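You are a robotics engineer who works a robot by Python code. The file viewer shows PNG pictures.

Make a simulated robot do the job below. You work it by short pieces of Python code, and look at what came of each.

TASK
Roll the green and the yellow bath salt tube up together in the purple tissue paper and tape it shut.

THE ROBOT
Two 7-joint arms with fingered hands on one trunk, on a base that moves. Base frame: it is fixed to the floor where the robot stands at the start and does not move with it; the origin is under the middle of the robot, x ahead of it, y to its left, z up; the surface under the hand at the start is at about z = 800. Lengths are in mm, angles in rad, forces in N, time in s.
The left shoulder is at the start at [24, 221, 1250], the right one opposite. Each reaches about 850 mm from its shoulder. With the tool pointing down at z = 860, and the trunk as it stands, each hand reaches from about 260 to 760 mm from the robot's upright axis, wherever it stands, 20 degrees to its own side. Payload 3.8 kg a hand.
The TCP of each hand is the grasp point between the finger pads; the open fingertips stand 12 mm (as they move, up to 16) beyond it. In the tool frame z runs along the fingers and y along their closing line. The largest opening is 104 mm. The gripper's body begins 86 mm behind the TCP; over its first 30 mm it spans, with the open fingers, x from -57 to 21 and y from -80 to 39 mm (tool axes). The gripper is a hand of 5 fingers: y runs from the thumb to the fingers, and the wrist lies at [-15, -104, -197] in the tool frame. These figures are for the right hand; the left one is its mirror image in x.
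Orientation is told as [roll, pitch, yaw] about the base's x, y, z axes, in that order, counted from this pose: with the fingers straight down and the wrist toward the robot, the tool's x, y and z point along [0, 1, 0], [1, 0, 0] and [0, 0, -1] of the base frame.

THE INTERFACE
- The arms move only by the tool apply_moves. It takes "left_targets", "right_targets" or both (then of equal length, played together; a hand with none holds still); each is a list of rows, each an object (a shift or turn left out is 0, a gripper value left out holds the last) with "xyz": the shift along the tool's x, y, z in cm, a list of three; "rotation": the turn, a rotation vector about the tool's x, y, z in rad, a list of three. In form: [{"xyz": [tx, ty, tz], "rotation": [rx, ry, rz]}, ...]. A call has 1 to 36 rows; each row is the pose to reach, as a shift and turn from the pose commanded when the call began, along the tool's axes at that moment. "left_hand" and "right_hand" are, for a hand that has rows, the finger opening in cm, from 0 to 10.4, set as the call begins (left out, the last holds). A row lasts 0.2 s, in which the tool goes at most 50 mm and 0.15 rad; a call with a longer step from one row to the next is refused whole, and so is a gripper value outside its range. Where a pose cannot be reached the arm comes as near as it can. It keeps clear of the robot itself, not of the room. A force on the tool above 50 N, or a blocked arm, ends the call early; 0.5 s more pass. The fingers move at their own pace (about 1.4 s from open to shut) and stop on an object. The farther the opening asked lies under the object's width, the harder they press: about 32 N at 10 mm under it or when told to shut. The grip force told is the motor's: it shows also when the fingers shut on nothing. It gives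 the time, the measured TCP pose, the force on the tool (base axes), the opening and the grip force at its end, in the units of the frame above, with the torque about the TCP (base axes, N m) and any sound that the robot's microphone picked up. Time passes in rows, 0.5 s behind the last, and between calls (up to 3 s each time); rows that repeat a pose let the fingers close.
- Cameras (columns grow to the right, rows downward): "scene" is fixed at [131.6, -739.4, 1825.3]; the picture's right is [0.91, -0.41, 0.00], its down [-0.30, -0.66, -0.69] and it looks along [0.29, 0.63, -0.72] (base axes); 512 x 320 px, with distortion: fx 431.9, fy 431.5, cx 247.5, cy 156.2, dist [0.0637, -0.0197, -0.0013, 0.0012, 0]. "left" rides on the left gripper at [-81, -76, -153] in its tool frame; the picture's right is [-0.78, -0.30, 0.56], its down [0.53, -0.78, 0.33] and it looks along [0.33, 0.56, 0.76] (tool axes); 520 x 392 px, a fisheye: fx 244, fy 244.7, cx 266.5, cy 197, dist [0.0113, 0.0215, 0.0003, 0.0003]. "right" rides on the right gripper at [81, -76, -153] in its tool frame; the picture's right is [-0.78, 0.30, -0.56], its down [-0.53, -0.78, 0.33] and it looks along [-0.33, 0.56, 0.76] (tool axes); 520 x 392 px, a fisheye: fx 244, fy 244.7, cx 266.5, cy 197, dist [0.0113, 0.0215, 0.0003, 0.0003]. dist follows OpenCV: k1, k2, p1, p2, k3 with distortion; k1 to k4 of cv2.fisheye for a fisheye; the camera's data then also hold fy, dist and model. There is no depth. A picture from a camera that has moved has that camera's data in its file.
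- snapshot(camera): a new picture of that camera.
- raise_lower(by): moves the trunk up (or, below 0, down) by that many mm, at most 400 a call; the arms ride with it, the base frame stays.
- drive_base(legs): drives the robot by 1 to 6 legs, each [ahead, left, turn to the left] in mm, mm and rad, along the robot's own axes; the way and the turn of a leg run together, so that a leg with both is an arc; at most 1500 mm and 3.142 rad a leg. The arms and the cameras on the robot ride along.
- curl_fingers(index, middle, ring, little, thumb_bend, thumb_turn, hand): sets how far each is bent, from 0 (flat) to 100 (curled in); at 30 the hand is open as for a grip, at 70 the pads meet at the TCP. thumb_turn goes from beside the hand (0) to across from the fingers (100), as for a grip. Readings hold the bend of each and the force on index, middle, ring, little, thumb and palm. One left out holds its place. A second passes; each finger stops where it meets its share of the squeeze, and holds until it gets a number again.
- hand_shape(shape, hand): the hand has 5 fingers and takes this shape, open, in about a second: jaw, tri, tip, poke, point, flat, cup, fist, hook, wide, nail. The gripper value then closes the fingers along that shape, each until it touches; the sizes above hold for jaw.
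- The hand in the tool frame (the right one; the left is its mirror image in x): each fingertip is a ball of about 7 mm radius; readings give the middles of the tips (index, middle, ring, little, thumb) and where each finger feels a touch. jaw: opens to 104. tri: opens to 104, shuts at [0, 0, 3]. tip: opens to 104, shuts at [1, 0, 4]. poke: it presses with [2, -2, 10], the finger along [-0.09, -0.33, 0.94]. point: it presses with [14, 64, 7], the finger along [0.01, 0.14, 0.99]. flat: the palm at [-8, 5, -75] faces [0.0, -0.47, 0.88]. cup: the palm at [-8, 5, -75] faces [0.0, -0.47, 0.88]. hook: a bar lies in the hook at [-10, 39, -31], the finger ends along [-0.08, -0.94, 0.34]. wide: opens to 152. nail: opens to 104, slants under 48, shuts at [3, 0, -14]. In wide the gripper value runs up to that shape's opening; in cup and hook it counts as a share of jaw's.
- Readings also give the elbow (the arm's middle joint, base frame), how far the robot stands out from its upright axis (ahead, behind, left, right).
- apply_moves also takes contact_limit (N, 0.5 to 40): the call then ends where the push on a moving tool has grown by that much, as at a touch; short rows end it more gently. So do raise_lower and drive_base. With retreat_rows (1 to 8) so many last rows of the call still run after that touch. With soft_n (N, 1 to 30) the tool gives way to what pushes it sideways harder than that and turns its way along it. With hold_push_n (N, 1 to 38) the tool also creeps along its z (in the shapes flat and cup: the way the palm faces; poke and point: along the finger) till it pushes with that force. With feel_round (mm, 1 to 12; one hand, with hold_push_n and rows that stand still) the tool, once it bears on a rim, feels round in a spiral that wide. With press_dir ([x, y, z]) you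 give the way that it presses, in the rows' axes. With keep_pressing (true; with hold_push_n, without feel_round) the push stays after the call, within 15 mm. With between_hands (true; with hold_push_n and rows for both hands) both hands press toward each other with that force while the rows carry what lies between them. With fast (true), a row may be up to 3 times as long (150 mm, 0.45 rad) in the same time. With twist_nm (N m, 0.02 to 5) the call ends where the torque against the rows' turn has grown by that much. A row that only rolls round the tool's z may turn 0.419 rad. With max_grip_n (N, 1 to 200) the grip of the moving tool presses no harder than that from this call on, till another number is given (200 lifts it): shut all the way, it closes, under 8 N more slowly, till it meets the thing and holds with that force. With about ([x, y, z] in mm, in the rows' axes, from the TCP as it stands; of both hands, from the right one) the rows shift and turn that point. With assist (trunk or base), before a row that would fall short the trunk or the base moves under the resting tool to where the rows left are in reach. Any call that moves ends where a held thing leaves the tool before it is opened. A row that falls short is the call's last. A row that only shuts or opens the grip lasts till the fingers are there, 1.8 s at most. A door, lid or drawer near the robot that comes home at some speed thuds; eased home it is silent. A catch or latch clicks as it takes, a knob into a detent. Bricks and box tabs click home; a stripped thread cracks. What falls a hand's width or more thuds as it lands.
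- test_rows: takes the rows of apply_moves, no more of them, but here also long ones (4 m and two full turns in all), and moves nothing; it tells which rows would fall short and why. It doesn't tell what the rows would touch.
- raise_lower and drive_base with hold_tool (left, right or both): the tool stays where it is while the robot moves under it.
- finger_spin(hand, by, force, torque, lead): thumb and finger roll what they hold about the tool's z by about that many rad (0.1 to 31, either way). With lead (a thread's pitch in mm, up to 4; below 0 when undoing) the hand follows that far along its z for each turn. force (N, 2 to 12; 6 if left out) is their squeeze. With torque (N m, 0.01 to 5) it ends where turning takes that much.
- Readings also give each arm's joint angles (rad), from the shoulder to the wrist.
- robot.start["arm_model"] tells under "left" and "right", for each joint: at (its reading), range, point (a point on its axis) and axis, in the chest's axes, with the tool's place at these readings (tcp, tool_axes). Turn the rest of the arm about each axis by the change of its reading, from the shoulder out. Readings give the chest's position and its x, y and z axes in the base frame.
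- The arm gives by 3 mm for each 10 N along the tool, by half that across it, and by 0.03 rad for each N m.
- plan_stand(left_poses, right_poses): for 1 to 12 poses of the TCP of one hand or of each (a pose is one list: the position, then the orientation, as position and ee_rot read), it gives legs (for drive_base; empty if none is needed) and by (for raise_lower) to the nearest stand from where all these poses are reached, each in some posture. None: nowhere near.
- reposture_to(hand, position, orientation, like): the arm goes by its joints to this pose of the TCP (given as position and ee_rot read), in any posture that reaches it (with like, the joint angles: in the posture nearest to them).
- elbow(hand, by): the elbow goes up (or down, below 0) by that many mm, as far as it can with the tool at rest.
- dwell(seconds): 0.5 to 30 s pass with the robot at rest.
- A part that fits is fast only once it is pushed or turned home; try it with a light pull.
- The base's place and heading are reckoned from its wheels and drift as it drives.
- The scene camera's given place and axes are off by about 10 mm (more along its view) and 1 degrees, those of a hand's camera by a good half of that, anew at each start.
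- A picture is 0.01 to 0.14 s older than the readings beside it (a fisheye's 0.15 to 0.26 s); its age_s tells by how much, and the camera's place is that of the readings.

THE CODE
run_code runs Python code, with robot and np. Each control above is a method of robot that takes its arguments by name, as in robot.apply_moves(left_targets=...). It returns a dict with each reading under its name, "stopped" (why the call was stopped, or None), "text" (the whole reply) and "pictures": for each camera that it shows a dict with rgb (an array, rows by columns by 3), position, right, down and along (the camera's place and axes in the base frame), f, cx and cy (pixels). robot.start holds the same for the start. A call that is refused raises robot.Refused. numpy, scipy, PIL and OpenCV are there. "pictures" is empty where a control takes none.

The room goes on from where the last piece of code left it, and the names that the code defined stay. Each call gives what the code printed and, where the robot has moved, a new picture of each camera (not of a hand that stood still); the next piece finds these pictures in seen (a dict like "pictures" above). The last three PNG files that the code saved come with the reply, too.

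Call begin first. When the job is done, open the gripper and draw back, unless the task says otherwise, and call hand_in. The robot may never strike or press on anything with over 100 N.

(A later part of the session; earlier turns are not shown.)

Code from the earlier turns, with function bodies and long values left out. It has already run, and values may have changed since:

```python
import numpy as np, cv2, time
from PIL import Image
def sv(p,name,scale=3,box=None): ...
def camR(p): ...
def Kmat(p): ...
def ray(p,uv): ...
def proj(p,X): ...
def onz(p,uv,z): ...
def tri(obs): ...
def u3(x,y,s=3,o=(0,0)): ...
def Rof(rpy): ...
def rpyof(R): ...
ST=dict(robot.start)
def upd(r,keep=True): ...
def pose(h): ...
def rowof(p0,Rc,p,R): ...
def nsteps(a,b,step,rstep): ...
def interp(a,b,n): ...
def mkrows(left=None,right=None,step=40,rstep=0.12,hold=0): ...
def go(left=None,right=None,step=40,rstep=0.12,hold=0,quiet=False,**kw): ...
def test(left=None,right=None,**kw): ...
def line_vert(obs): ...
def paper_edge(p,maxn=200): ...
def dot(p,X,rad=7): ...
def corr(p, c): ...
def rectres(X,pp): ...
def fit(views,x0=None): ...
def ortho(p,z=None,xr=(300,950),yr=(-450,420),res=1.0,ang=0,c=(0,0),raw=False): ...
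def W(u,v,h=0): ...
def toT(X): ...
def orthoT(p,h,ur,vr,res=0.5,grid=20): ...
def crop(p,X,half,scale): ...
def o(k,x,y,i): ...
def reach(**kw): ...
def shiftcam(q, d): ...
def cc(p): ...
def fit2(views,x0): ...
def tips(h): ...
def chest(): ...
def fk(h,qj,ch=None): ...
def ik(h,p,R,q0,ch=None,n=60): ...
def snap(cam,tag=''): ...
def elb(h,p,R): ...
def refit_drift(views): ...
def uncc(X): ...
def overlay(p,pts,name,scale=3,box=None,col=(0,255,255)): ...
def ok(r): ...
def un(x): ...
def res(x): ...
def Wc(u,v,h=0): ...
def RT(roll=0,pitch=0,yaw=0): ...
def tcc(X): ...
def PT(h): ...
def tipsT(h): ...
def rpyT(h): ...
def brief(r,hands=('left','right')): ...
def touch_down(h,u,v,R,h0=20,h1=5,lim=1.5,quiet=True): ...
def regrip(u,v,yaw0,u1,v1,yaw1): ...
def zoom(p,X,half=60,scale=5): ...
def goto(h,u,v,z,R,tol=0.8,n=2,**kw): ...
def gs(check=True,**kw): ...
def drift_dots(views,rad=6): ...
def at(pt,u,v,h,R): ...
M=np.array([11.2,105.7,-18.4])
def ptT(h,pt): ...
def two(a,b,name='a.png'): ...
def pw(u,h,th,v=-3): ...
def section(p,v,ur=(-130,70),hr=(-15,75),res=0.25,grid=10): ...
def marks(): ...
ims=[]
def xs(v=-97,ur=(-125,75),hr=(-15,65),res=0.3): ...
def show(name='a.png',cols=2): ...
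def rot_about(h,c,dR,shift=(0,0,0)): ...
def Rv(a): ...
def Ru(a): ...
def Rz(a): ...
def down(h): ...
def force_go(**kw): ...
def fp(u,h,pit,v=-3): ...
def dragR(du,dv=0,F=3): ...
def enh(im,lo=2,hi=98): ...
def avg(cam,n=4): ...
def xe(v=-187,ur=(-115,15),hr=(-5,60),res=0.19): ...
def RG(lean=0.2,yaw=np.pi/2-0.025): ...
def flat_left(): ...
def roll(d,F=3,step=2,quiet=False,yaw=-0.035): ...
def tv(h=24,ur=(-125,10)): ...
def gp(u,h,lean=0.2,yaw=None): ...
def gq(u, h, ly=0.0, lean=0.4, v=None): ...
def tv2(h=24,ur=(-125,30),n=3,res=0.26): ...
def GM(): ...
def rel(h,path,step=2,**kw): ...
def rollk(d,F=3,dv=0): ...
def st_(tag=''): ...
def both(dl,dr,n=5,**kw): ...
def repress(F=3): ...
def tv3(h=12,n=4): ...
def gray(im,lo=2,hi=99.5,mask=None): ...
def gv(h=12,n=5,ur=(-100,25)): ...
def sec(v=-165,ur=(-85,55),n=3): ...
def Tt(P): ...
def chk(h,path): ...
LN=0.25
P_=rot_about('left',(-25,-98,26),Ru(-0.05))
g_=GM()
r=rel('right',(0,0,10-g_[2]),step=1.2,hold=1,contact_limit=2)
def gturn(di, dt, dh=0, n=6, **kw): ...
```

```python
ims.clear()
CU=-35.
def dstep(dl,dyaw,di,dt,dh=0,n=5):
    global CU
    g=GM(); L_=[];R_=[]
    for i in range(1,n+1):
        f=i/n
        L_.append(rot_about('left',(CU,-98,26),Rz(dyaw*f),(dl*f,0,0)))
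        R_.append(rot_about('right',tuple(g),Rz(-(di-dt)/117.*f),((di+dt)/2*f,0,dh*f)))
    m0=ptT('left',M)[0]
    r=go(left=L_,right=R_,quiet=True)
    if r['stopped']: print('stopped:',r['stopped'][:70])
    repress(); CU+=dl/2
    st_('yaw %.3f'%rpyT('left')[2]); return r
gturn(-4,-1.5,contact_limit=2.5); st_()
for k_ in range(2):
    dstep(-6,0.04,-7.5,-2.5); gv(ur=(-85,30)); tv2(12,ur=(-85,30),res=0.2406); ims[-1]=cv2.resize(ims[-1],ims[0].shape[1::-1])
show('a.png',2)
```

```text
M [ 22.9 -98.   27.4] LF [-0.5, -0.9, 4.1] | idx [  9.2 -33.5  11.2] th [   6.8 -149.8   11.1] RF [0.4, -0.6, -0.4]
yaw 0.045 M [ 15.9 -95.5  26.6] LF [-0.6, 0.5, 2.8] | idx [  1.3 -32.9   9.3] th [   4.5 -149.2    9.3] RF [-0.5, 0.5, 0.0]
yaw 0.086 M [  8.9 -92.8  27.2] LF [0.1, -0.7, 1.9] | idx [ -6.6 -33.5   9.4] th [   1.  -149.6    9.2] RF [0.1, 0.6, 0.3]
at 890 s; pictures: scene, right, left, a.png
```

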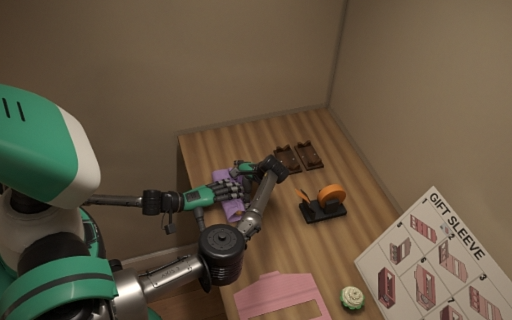

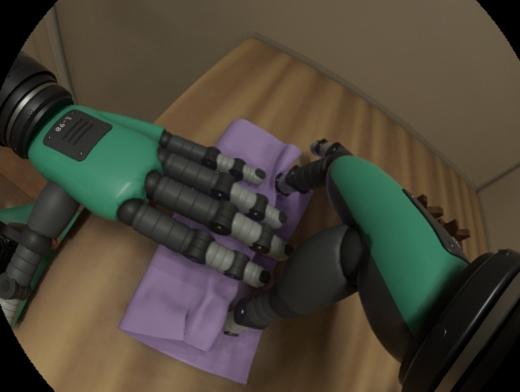

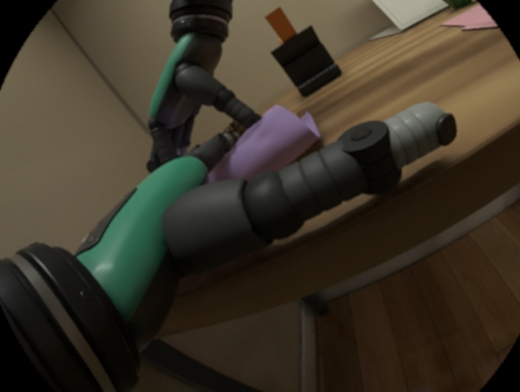

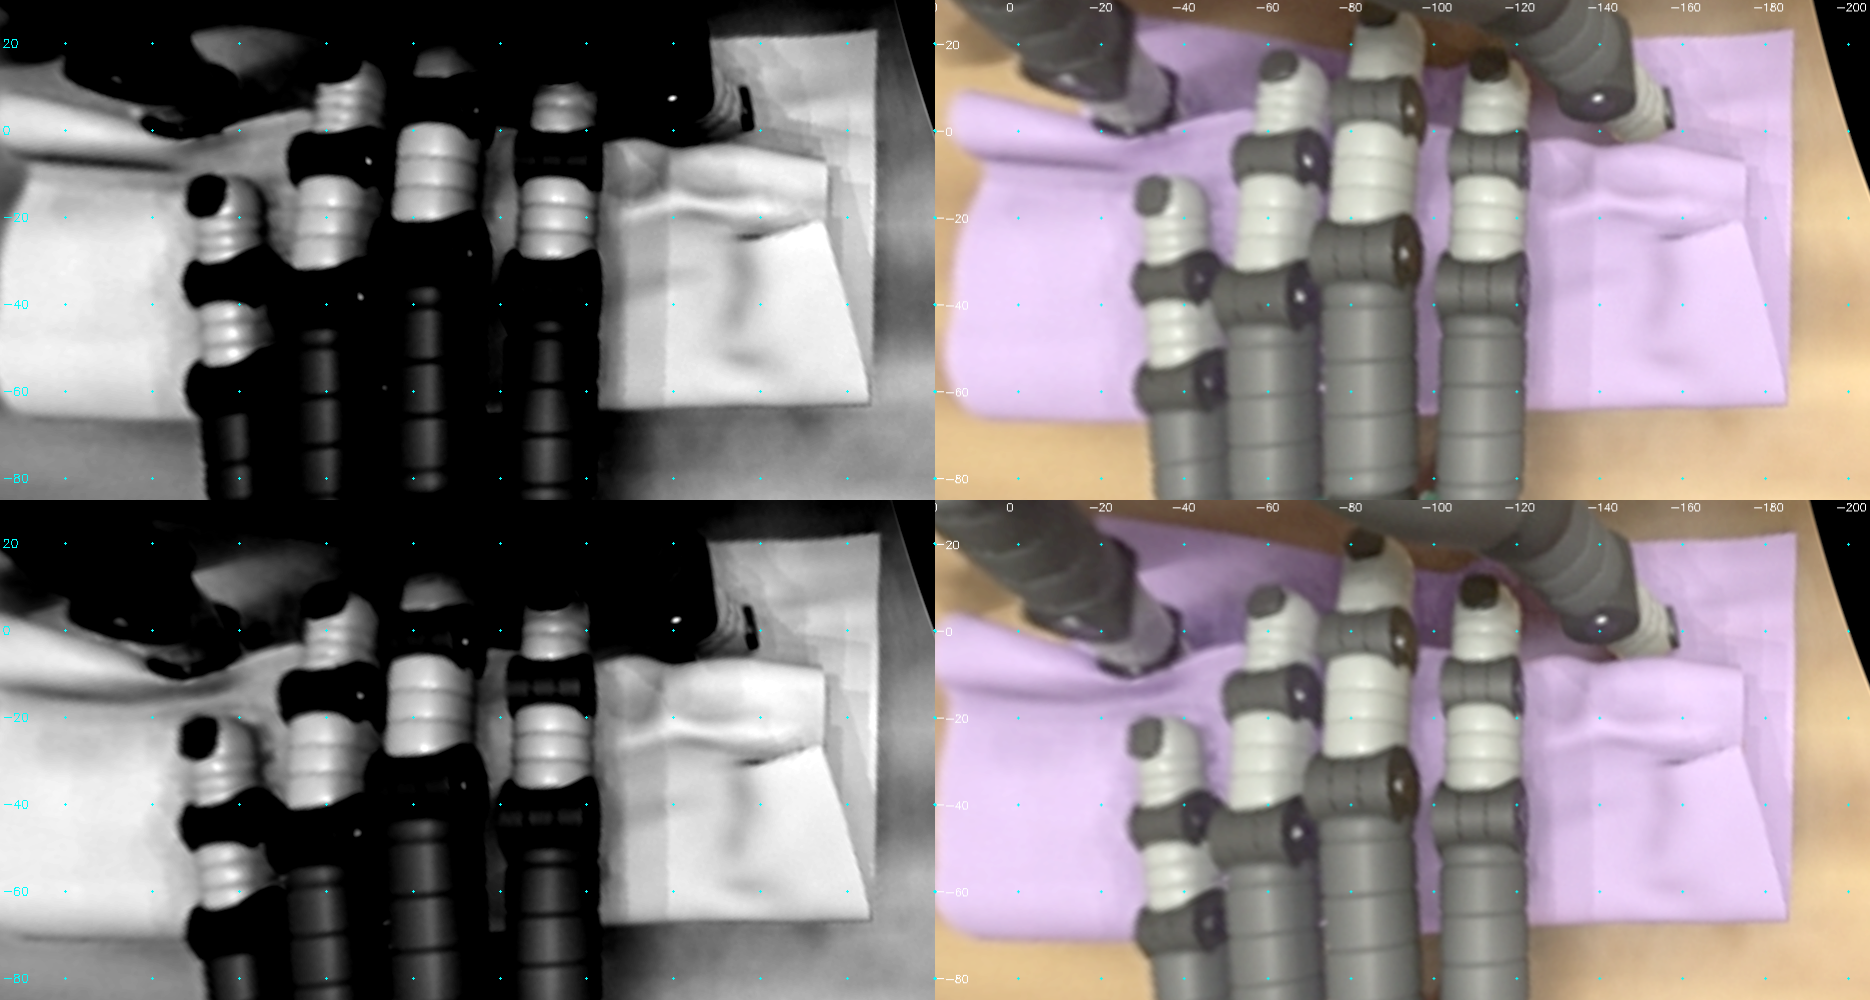

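```python
ims.clear()
def two_(ur=(-90,25)):
    p=gv(ur=ur); ims.append(cv2.resize(enh(orthoT(p,24,ur,(-200,15),0.23),1,99.5),ims[-1].shape[1::-1]))
dstep(-6,0.035,-6,-3); two_()
dstep(-6,0.025,-5,-3); two_()
show('a.png',2)
```

```text
yaw 0.124 M [  3.2 -92.   26.9] LF [0.6, -0.3, 3.1] | idx [-11.3 -33.7  10.2] th [  -0.9 -149.6   10.7] RF [1.0, 0.3, 0.6]
stopped: stopped in row 5 (right hand): the held thing left the tool; the comma
yaw 0.138 M [ -0.5 -90.5  26.7] LF [0.0, 0.7, 2.3] | idx [-14.7 -35.6   8.8] th [  -2.1 -151.3    9.3] RF [1.2, 0.3, -0.7]
at 896 s; pictures: scene, right, left, a.png
```

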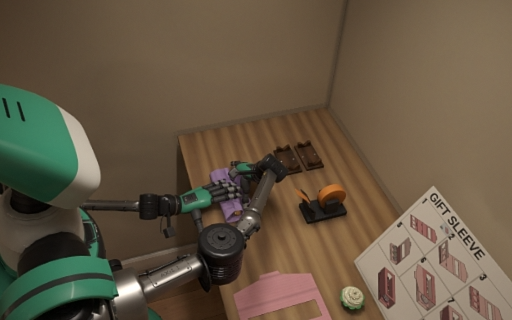

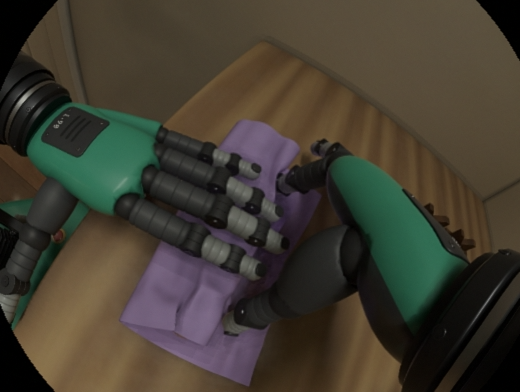

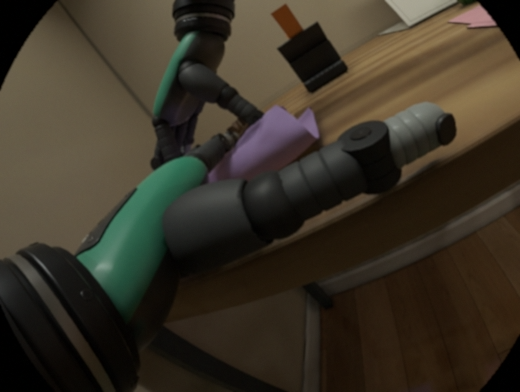

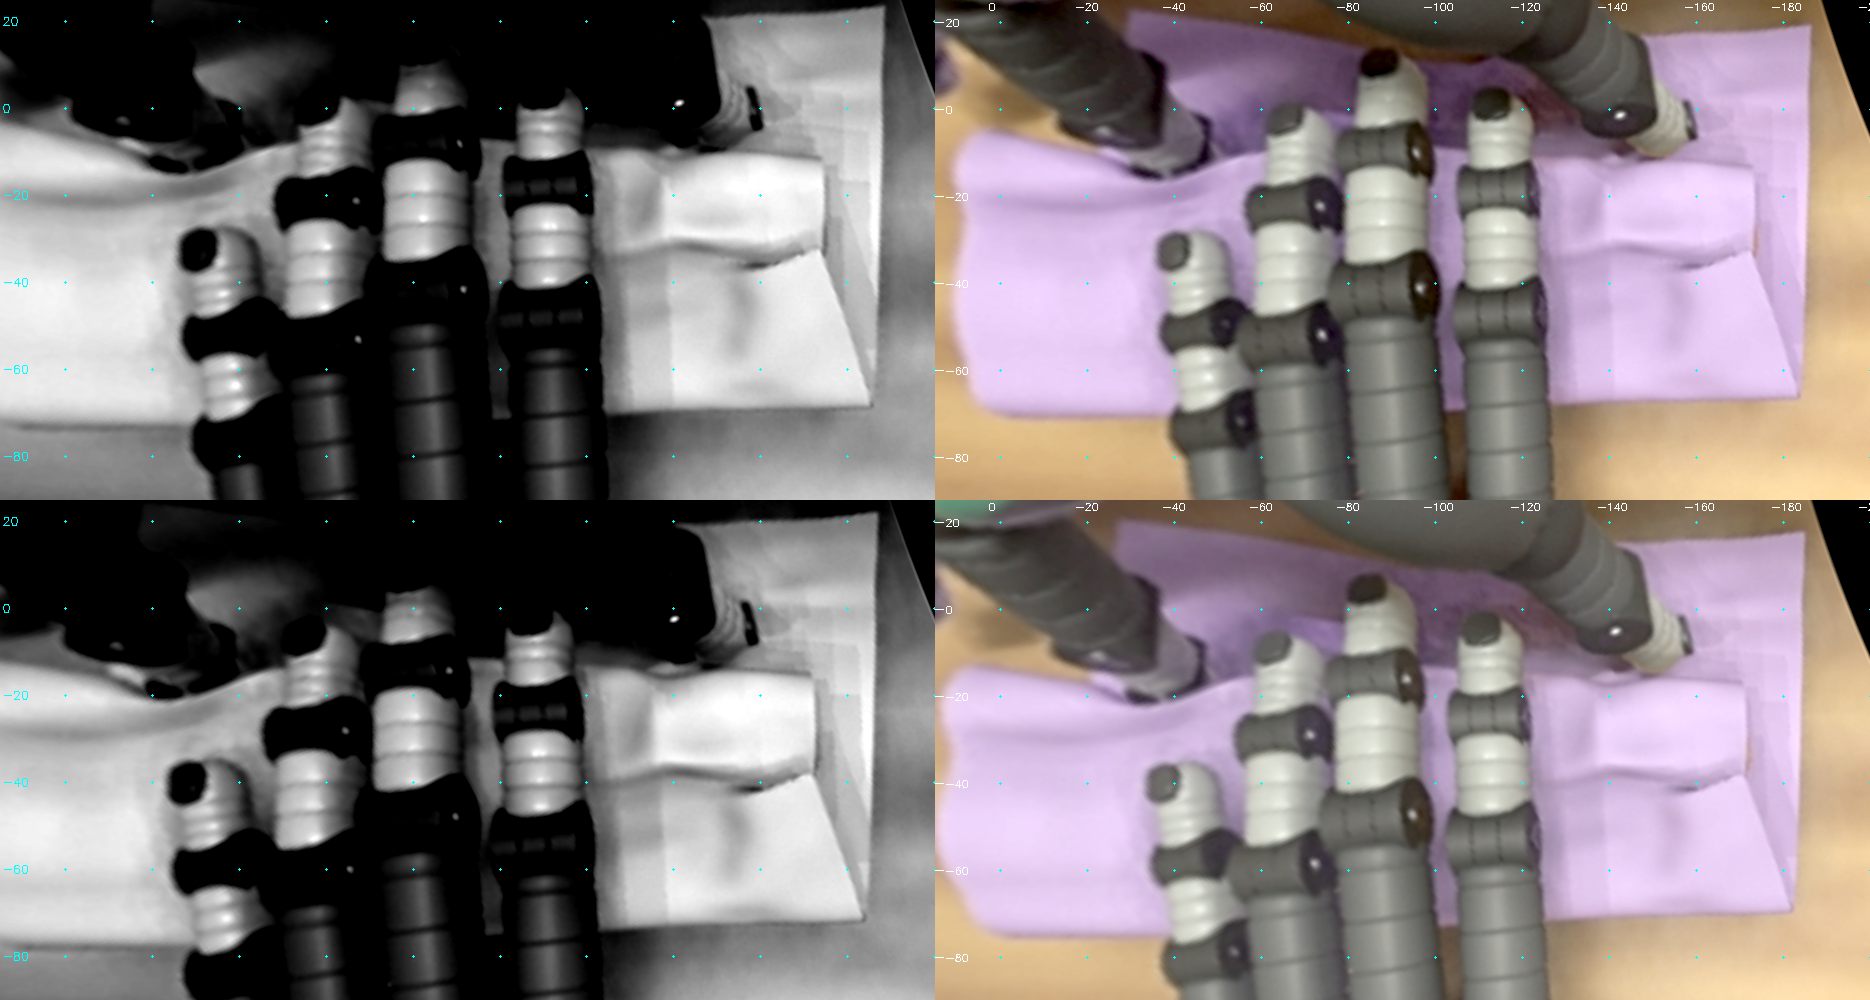

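```python
ims.clear()
gturn(-1,-8,dh=1,contact_limit=2.5); st_(); two_((-95,20))
dstep(-7.5,0.025,-5,-3); two_((-95,20))
dstep(-7,0.02,-4.5,-3); two_((-95,20))
show('a.png',2)
ps=avg('scene',6); Image.fromarray(cv2.resize(enh(ps['rgb'][160:230,190:270]),None,fx=10,fy=10,interpolation=cv2.INTER_CUBIC)).save('b.png')
```

```text
gturn stopped stopped in row 4 (right hand): the held thing left the tool; the comma
 M [ -0.5 -90.5  26.6] LF [0.5, -0.6, 3.0] | idx [-14.9 -32.3  10.7] th [  -4.7 -148.2   11.1] RF [0.9, 0.5, -0.1]
stopped: stopped in row 4 (right hand): the held thing left the tool; the comma
yaw 0.145 M [ -2.4 -90.4  27.8] LF [0.8, 0.4, 2.3] | idx [-17.8 -32.9  10. ] th [  -6.7 -148.7   10.4] RF [-0.4, 0.4, -0.5]
yaw 0.163 M [ -9.  -89.2  28.6] LF [0.2, -0.6, 3.0] | idx [-21.8 -33.4  10.1] th [  -9.8 -149.2   10.7] RF [0.1, -0.5, 0.6]
at 902 s; pictures: scene, right, left, a.png, b.png
```

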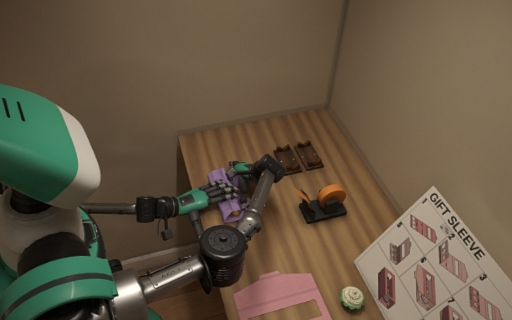

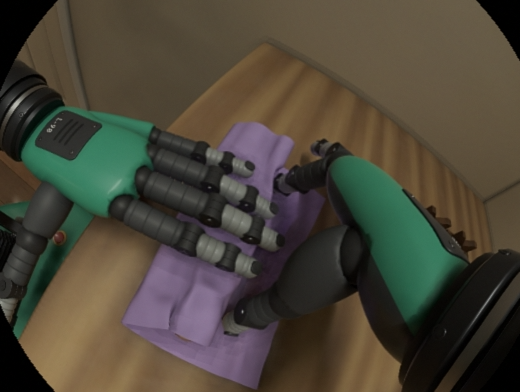

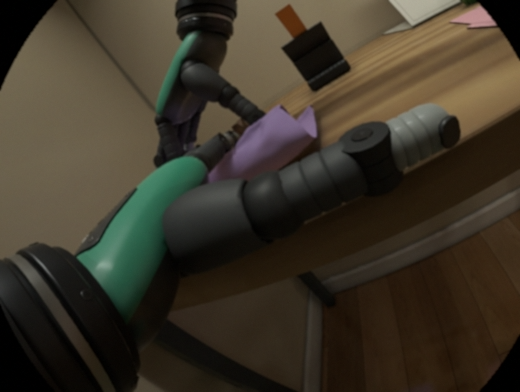

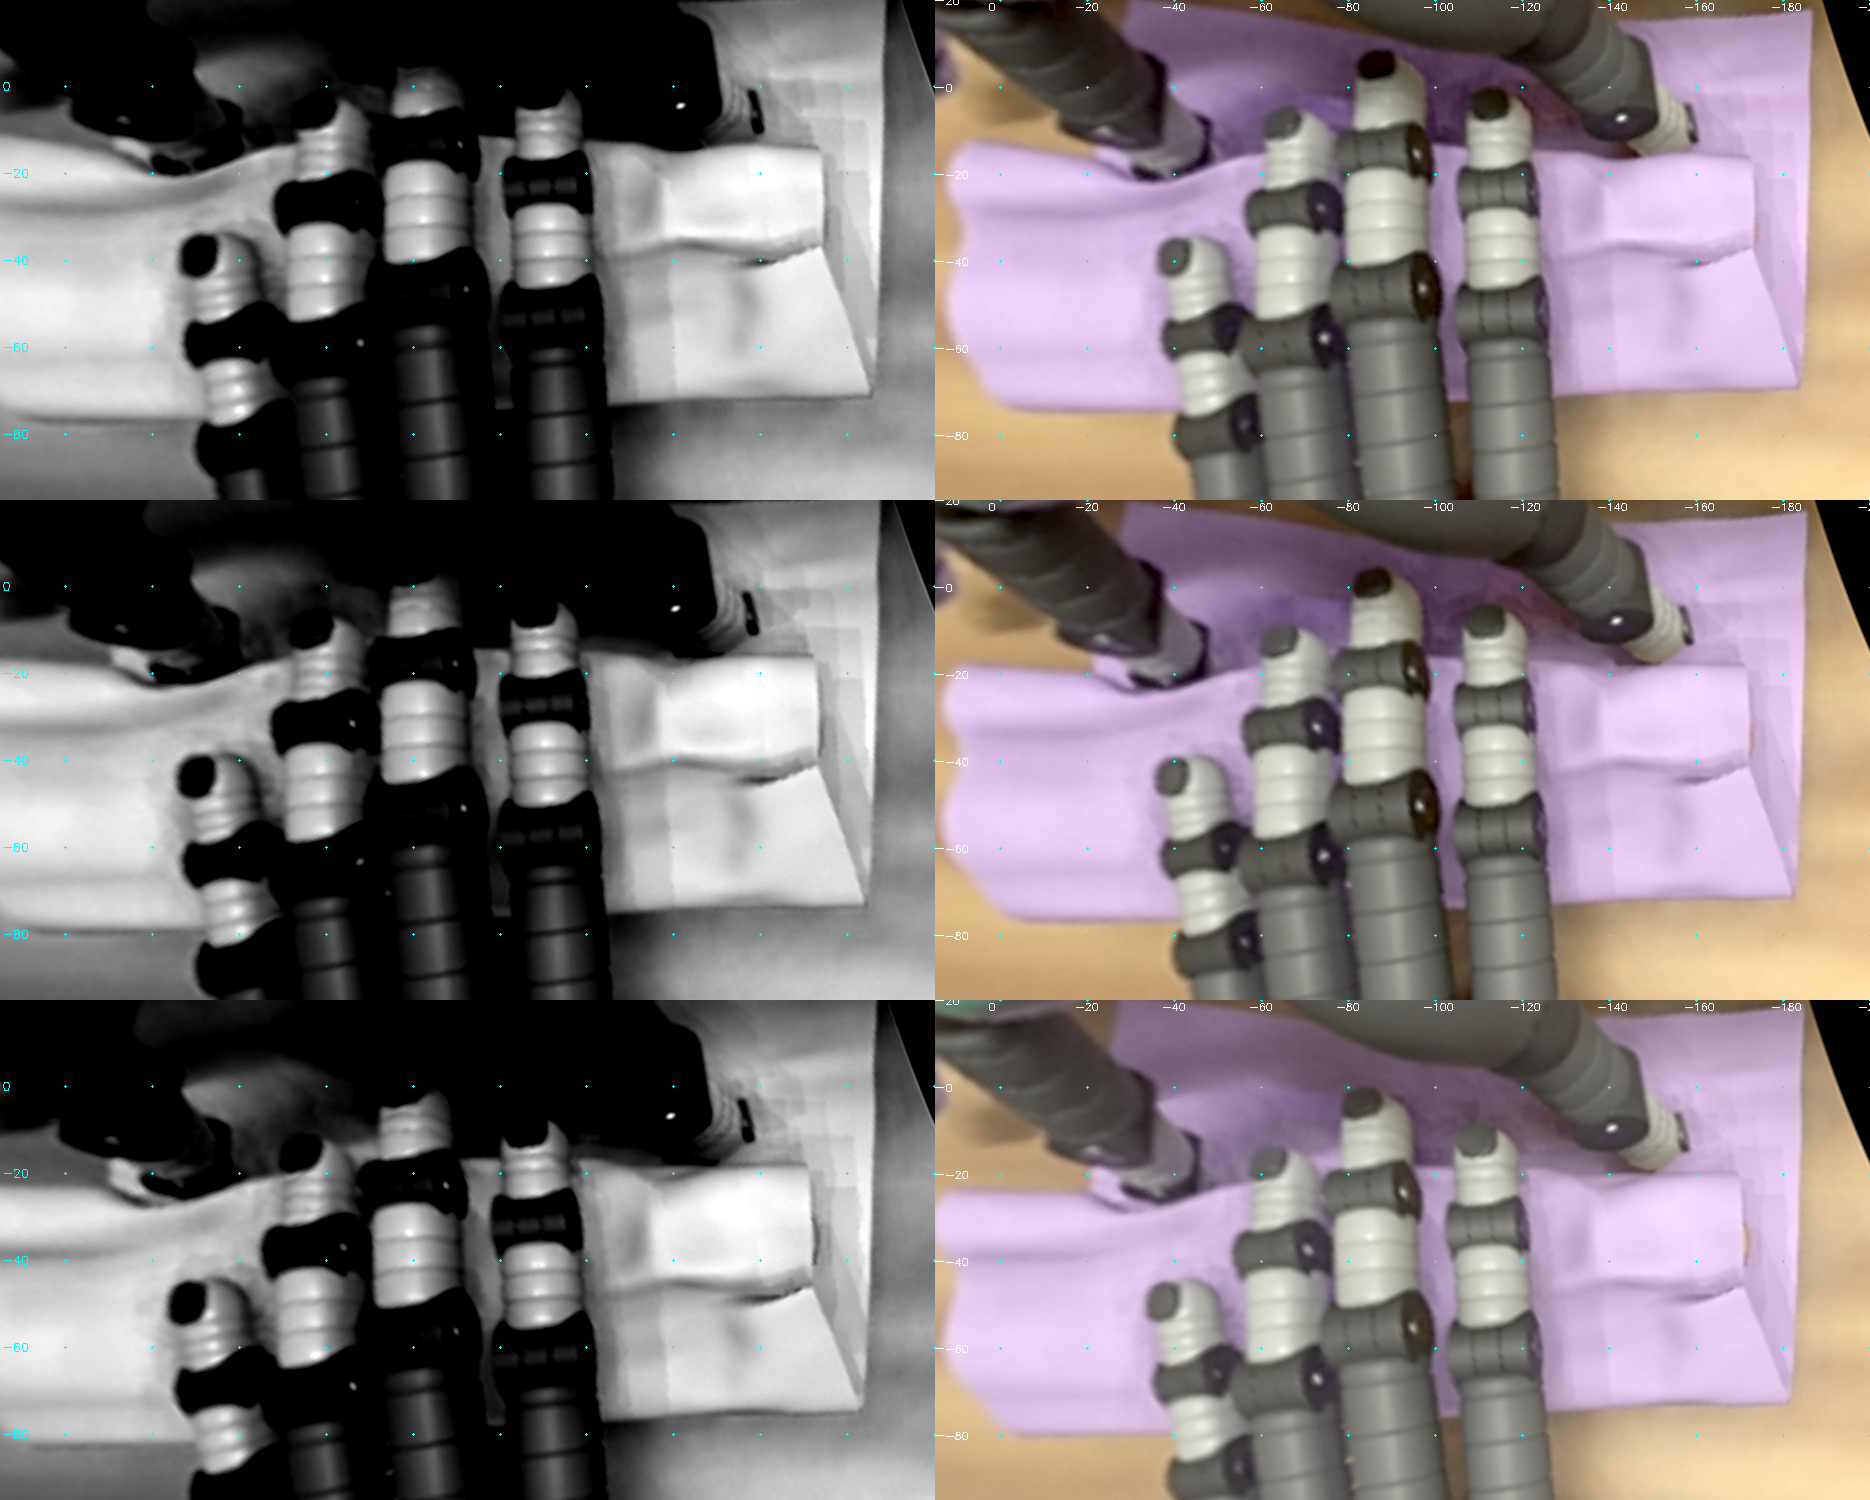

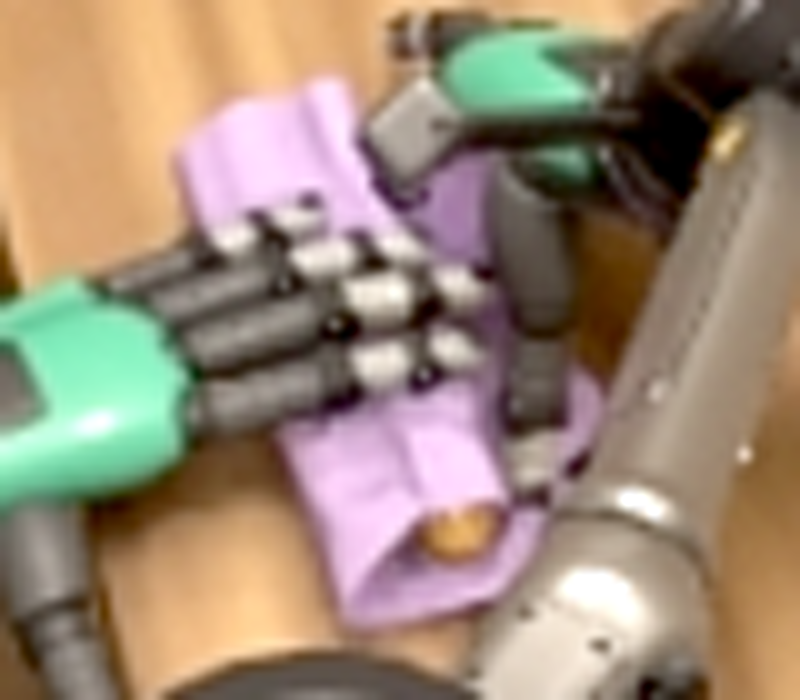

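```python
import re
def dstep(dl,dyaw,di,dt,dh=0,n=5,tag=''):
    global CU
    left_=1.0
    for tr in range(4):
        g=GM(); L_=[];R_=[]; nn=max(2,int(round(n*left_)))
        m0=ptT('left',M); y0=rpyT('left')[2]
        for i in range(1,nn+1):
            f=left_*i/nn
            L_.append(rot_about('left',(CU,-98,26),Rz(dyaw*f),(dl*f,0,0)))
            R_.append(rot_about('right',tuple(g),Rz(-(di-dt)/117.*f),((di+dt)/2*f,0,dh*f)))
        r=go(left=L_,right=R_,quiet=True)
        if not r['stopped']: CU+=dl*left_/2; break
        k=int(re.search(r'row (\d+)',r['stopped']).group(1)); done=left_*max(0,k-1.5)/nn
        print('stopped:',r['stopped'][:60]); CU+=dl*done/2; left_-=done
        if 'held thing' not in r['stopped']: break
    repress(); st_(tag+' yaw %.3f'%rpyT('left')[2]); return r
ims.clear(); CU=-51.
dstep(-5,0.015,-3,-5.5); two_((-100,15))
dstep(-5,0.015,-2.5,-3.5); two_((-100,15))
show('a.png',2)
ps=avg('scene',6); Image.fromarray(cv2.resize(enh(ps['rgb'][160:230,190:270]),None,fx=10,fy=10,interpolation=cv2.INTER_CUBIC)).save('b.png')
```

```text
yaw 0.176 M [-14.5 -90.2  27.5] LF [0.3, 0.7, 3.1] | idx [-25.1 -33.    9.5] th [ -15.1 -149.     9.8] RF [-0.3, 0.4, 0.4]
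 yaw 0.191 M [-21.  -89.   27.3] LF [-0.5, 1.2, 3.1] | idx [-27.  -32.9  10.6] th [ -18.1 -148.9   10.9] RF [-0.5, -0.6, 0.8]
at 911 s; pictures: scene, right, left, a.png, b.png
```

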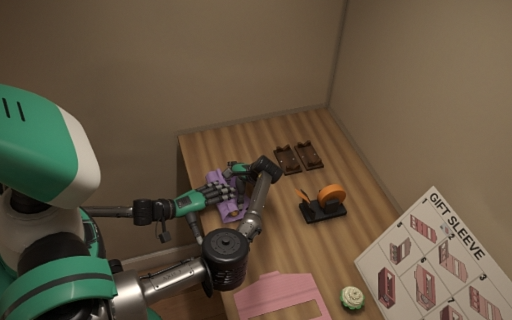

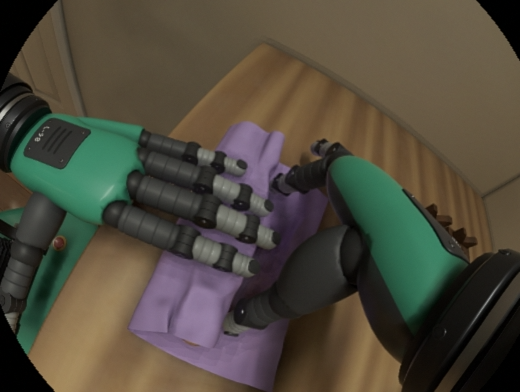

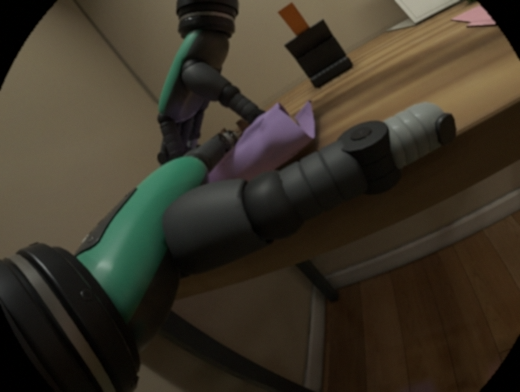

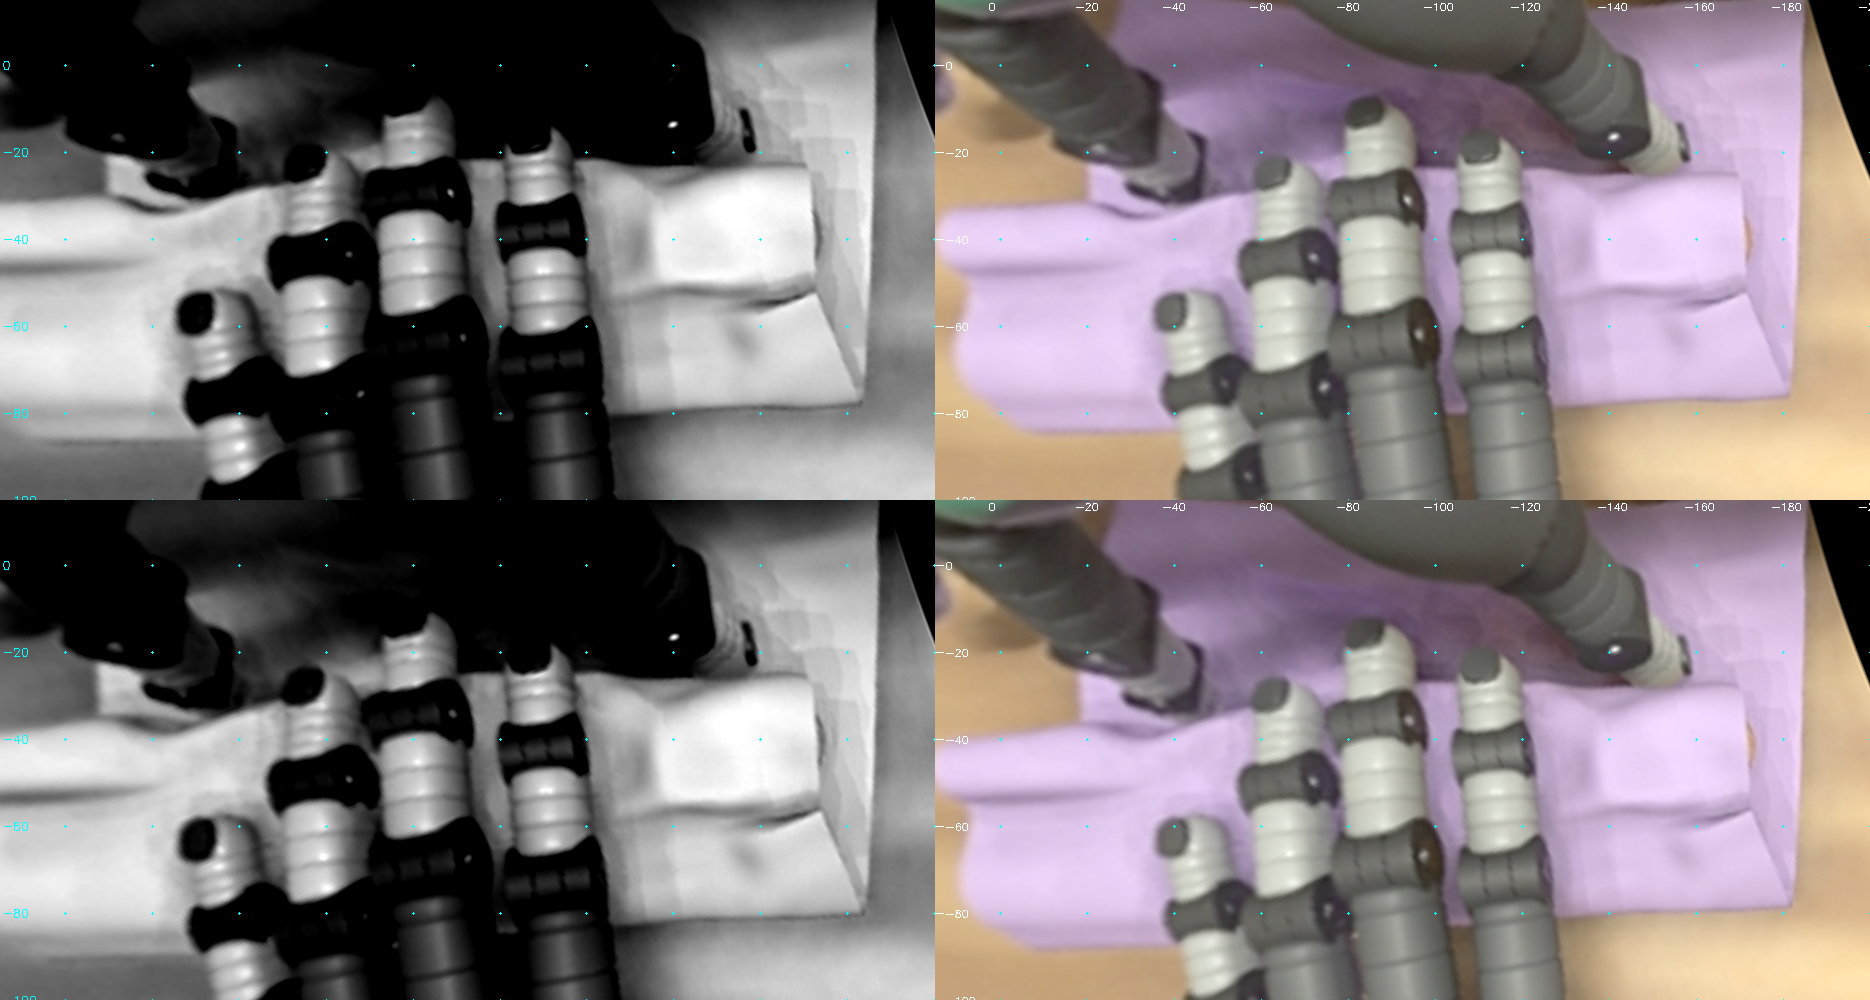

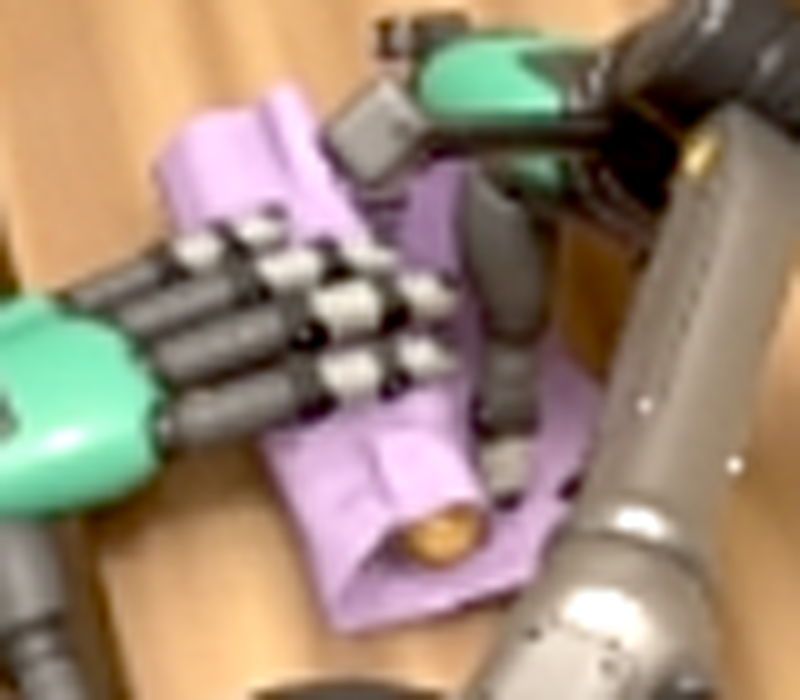

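```python
ims.clear(); CU=-56.
r=rel('right',(5,0,1),step=1.2,hold=1); print(r['stopped']); st_(); two_((-100,15))
dstep(7,-0.06,7,3); two_((-100,15))
dstep(7,-0.06,7,3); two_((-100,15))
show('a.png',2)
ps=avg('scene',6); Image.fromarray(cv2.resize(enh(ps['rgb'][160:230,190:270]),None,fx=10,fy=10,interpolation=cv2.INTER_CUBIC)).save('b.png')
```

```text
stopped in row 6 (right hand): the held thing left the tool; the commanded pose is now the measured one
 M [-21.  -89.   27.3] LF [1.1, -0.1, 3.5] | idx [-24.6 -32.9  11.3] th [ -15.7 -148.9   11.6] RF [0.6, 0.5, -0.4]
 yaw 0.136 M [-14.4 -91.   27.6] LF [0.0, 0.1, 2.2] | idx [-18.3 -33.4  10.8] th [ -13.  -149.7   11.1] RF [-0.2, -0.1, 0.2]
 yaw 0.075 M [ -6.3 -93.7  27.3] LF [1.8, -0.6, 2.9] | idx [ -9.6 -32.8  10.6] th [  -8.3 -149.2   11.1] RF [-0.1, -0.1, 0.8]
at 921 s; pictures: scene, right, left, a.png, b.png
```

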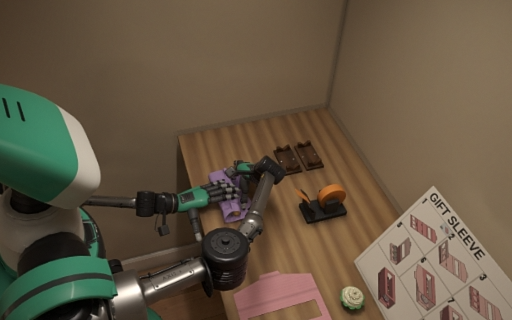

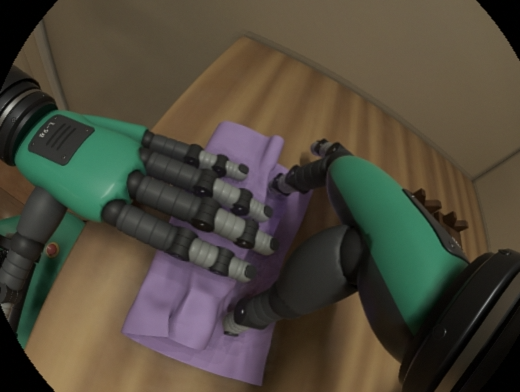

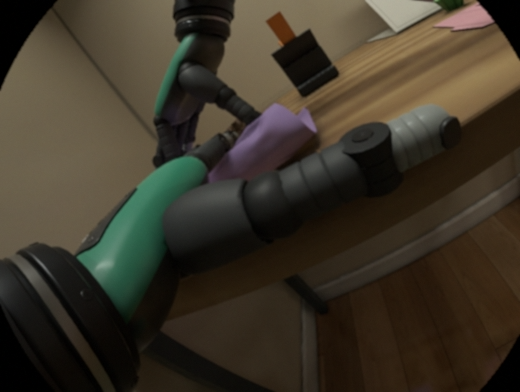

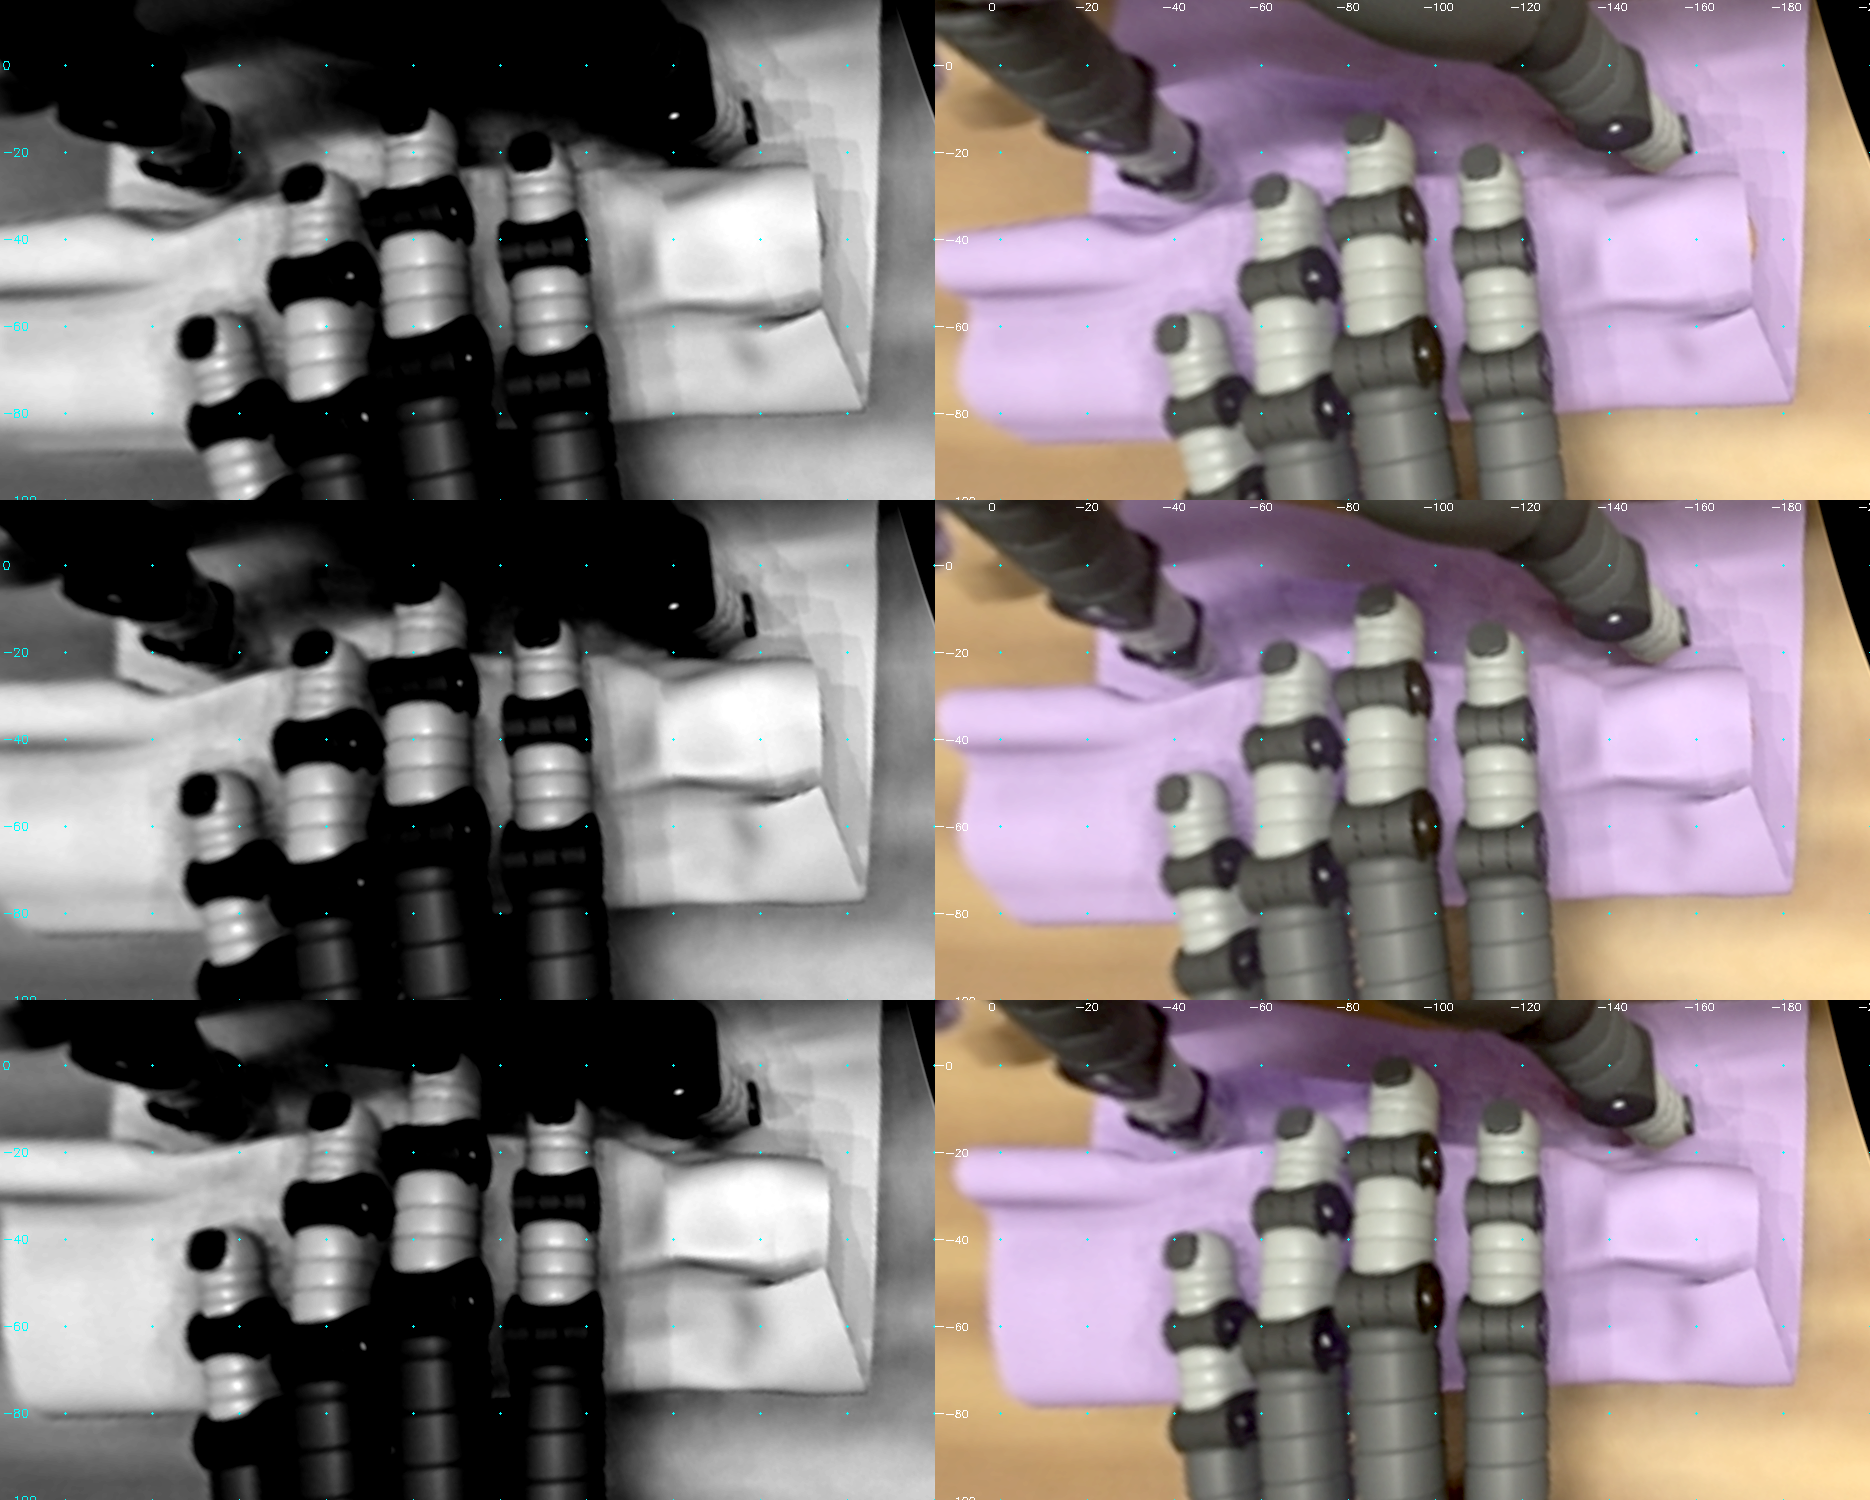

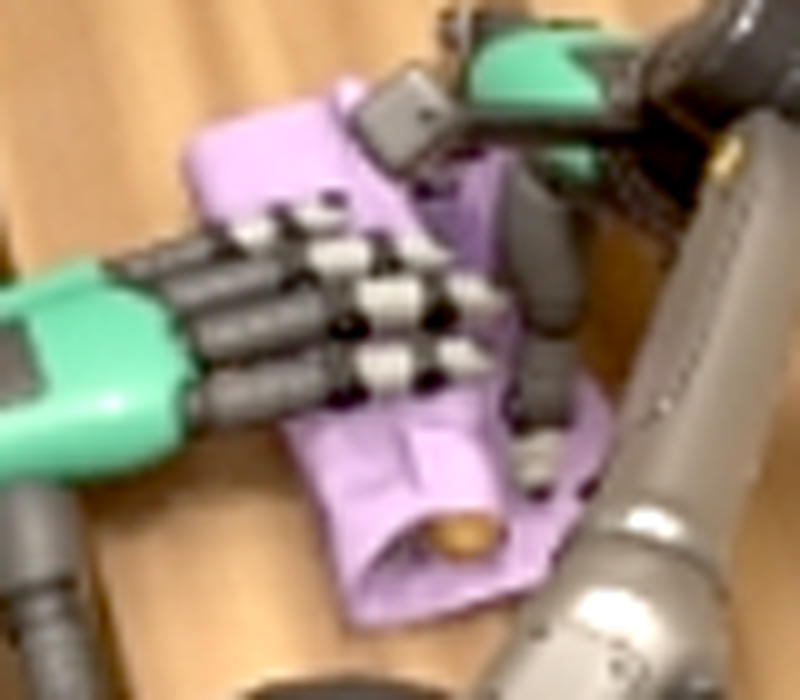

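```python
ims.clear()
r=force_go(right=[gq(5,16,lean=LN),gq(30,45,lean=LN),gq(50,75,lean=0.15)],step=6,hold=1,contact_limit=3); st_()
def rolly(d,dyaw=0,F=3):
    global CU
    for tr in range(3):
        m0=ptT('left',M)[0]
        P=rot_about('left',(CU,-98,26),Rz(dyaw),(d,0,0))
        r=go(left=P,step=1.6,rstep=0.01,hold=1,hold_push_n=F,press_dir=down('left'),keep_pressing=True,quiet=True)
        dd=ptT('left',M)[0]-m0; CU+=dd/2
        if not r['stopped']: break
        print('stopped',r['stopped'][:60],dd)
        if 'held thing' not in r['stopped'] or abs(d-dd)<2: break
        dyaw*=(d-dd)/d; d-=dd
    print('M',ptT('left',M),rpyT('left'),ST['left_contact_force']); return r
for d_,y_ in ((11,-0.035),(11,-0.03),(11,-0.02),(11,0)):
    rolly(d_,y_); tv2(20,ur=(-90,40),res=0.25)
show('a.png',2)
```

```text
R [ 54.  -91.3  77.6] [0.153 0.005 1.514] F [-0.5, -0.1, 0.0] w 101.6 g 0.0 ff [0.0, 0.1, 0.0, 0.1, 0.1, 0.0] el [-142. -427.  296.]
   left_still pressing with : 3
 M [ -6.  -93.6  27.2] LF [0.1, -0.2, 3.2] | idx [ 50.7 -34.   75.9] th [  50.1 -150.4   76. ] RF [-0.5, -0.1, 0.0]
M [  4.7 -95.3  26.9] [-0.055 -0.558  0.044] [-0.2, 0.1, 4.0]
M [ 16.5 -96.2  27. ] [-0.05  -0.551  0.013] [-0.6, 0.3, 2.8]
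M [ 25.9 -98.3  28.6] [-0.053 -0.558 -0.012] [0.3, 1.0, 2.2]
M [ 37.2 -98.1  28.3] [-0.05  -0.557 -0.013] [0.0, 1.6, 3.4]
at 934 s; pictures: scene, right, left, a.png
```

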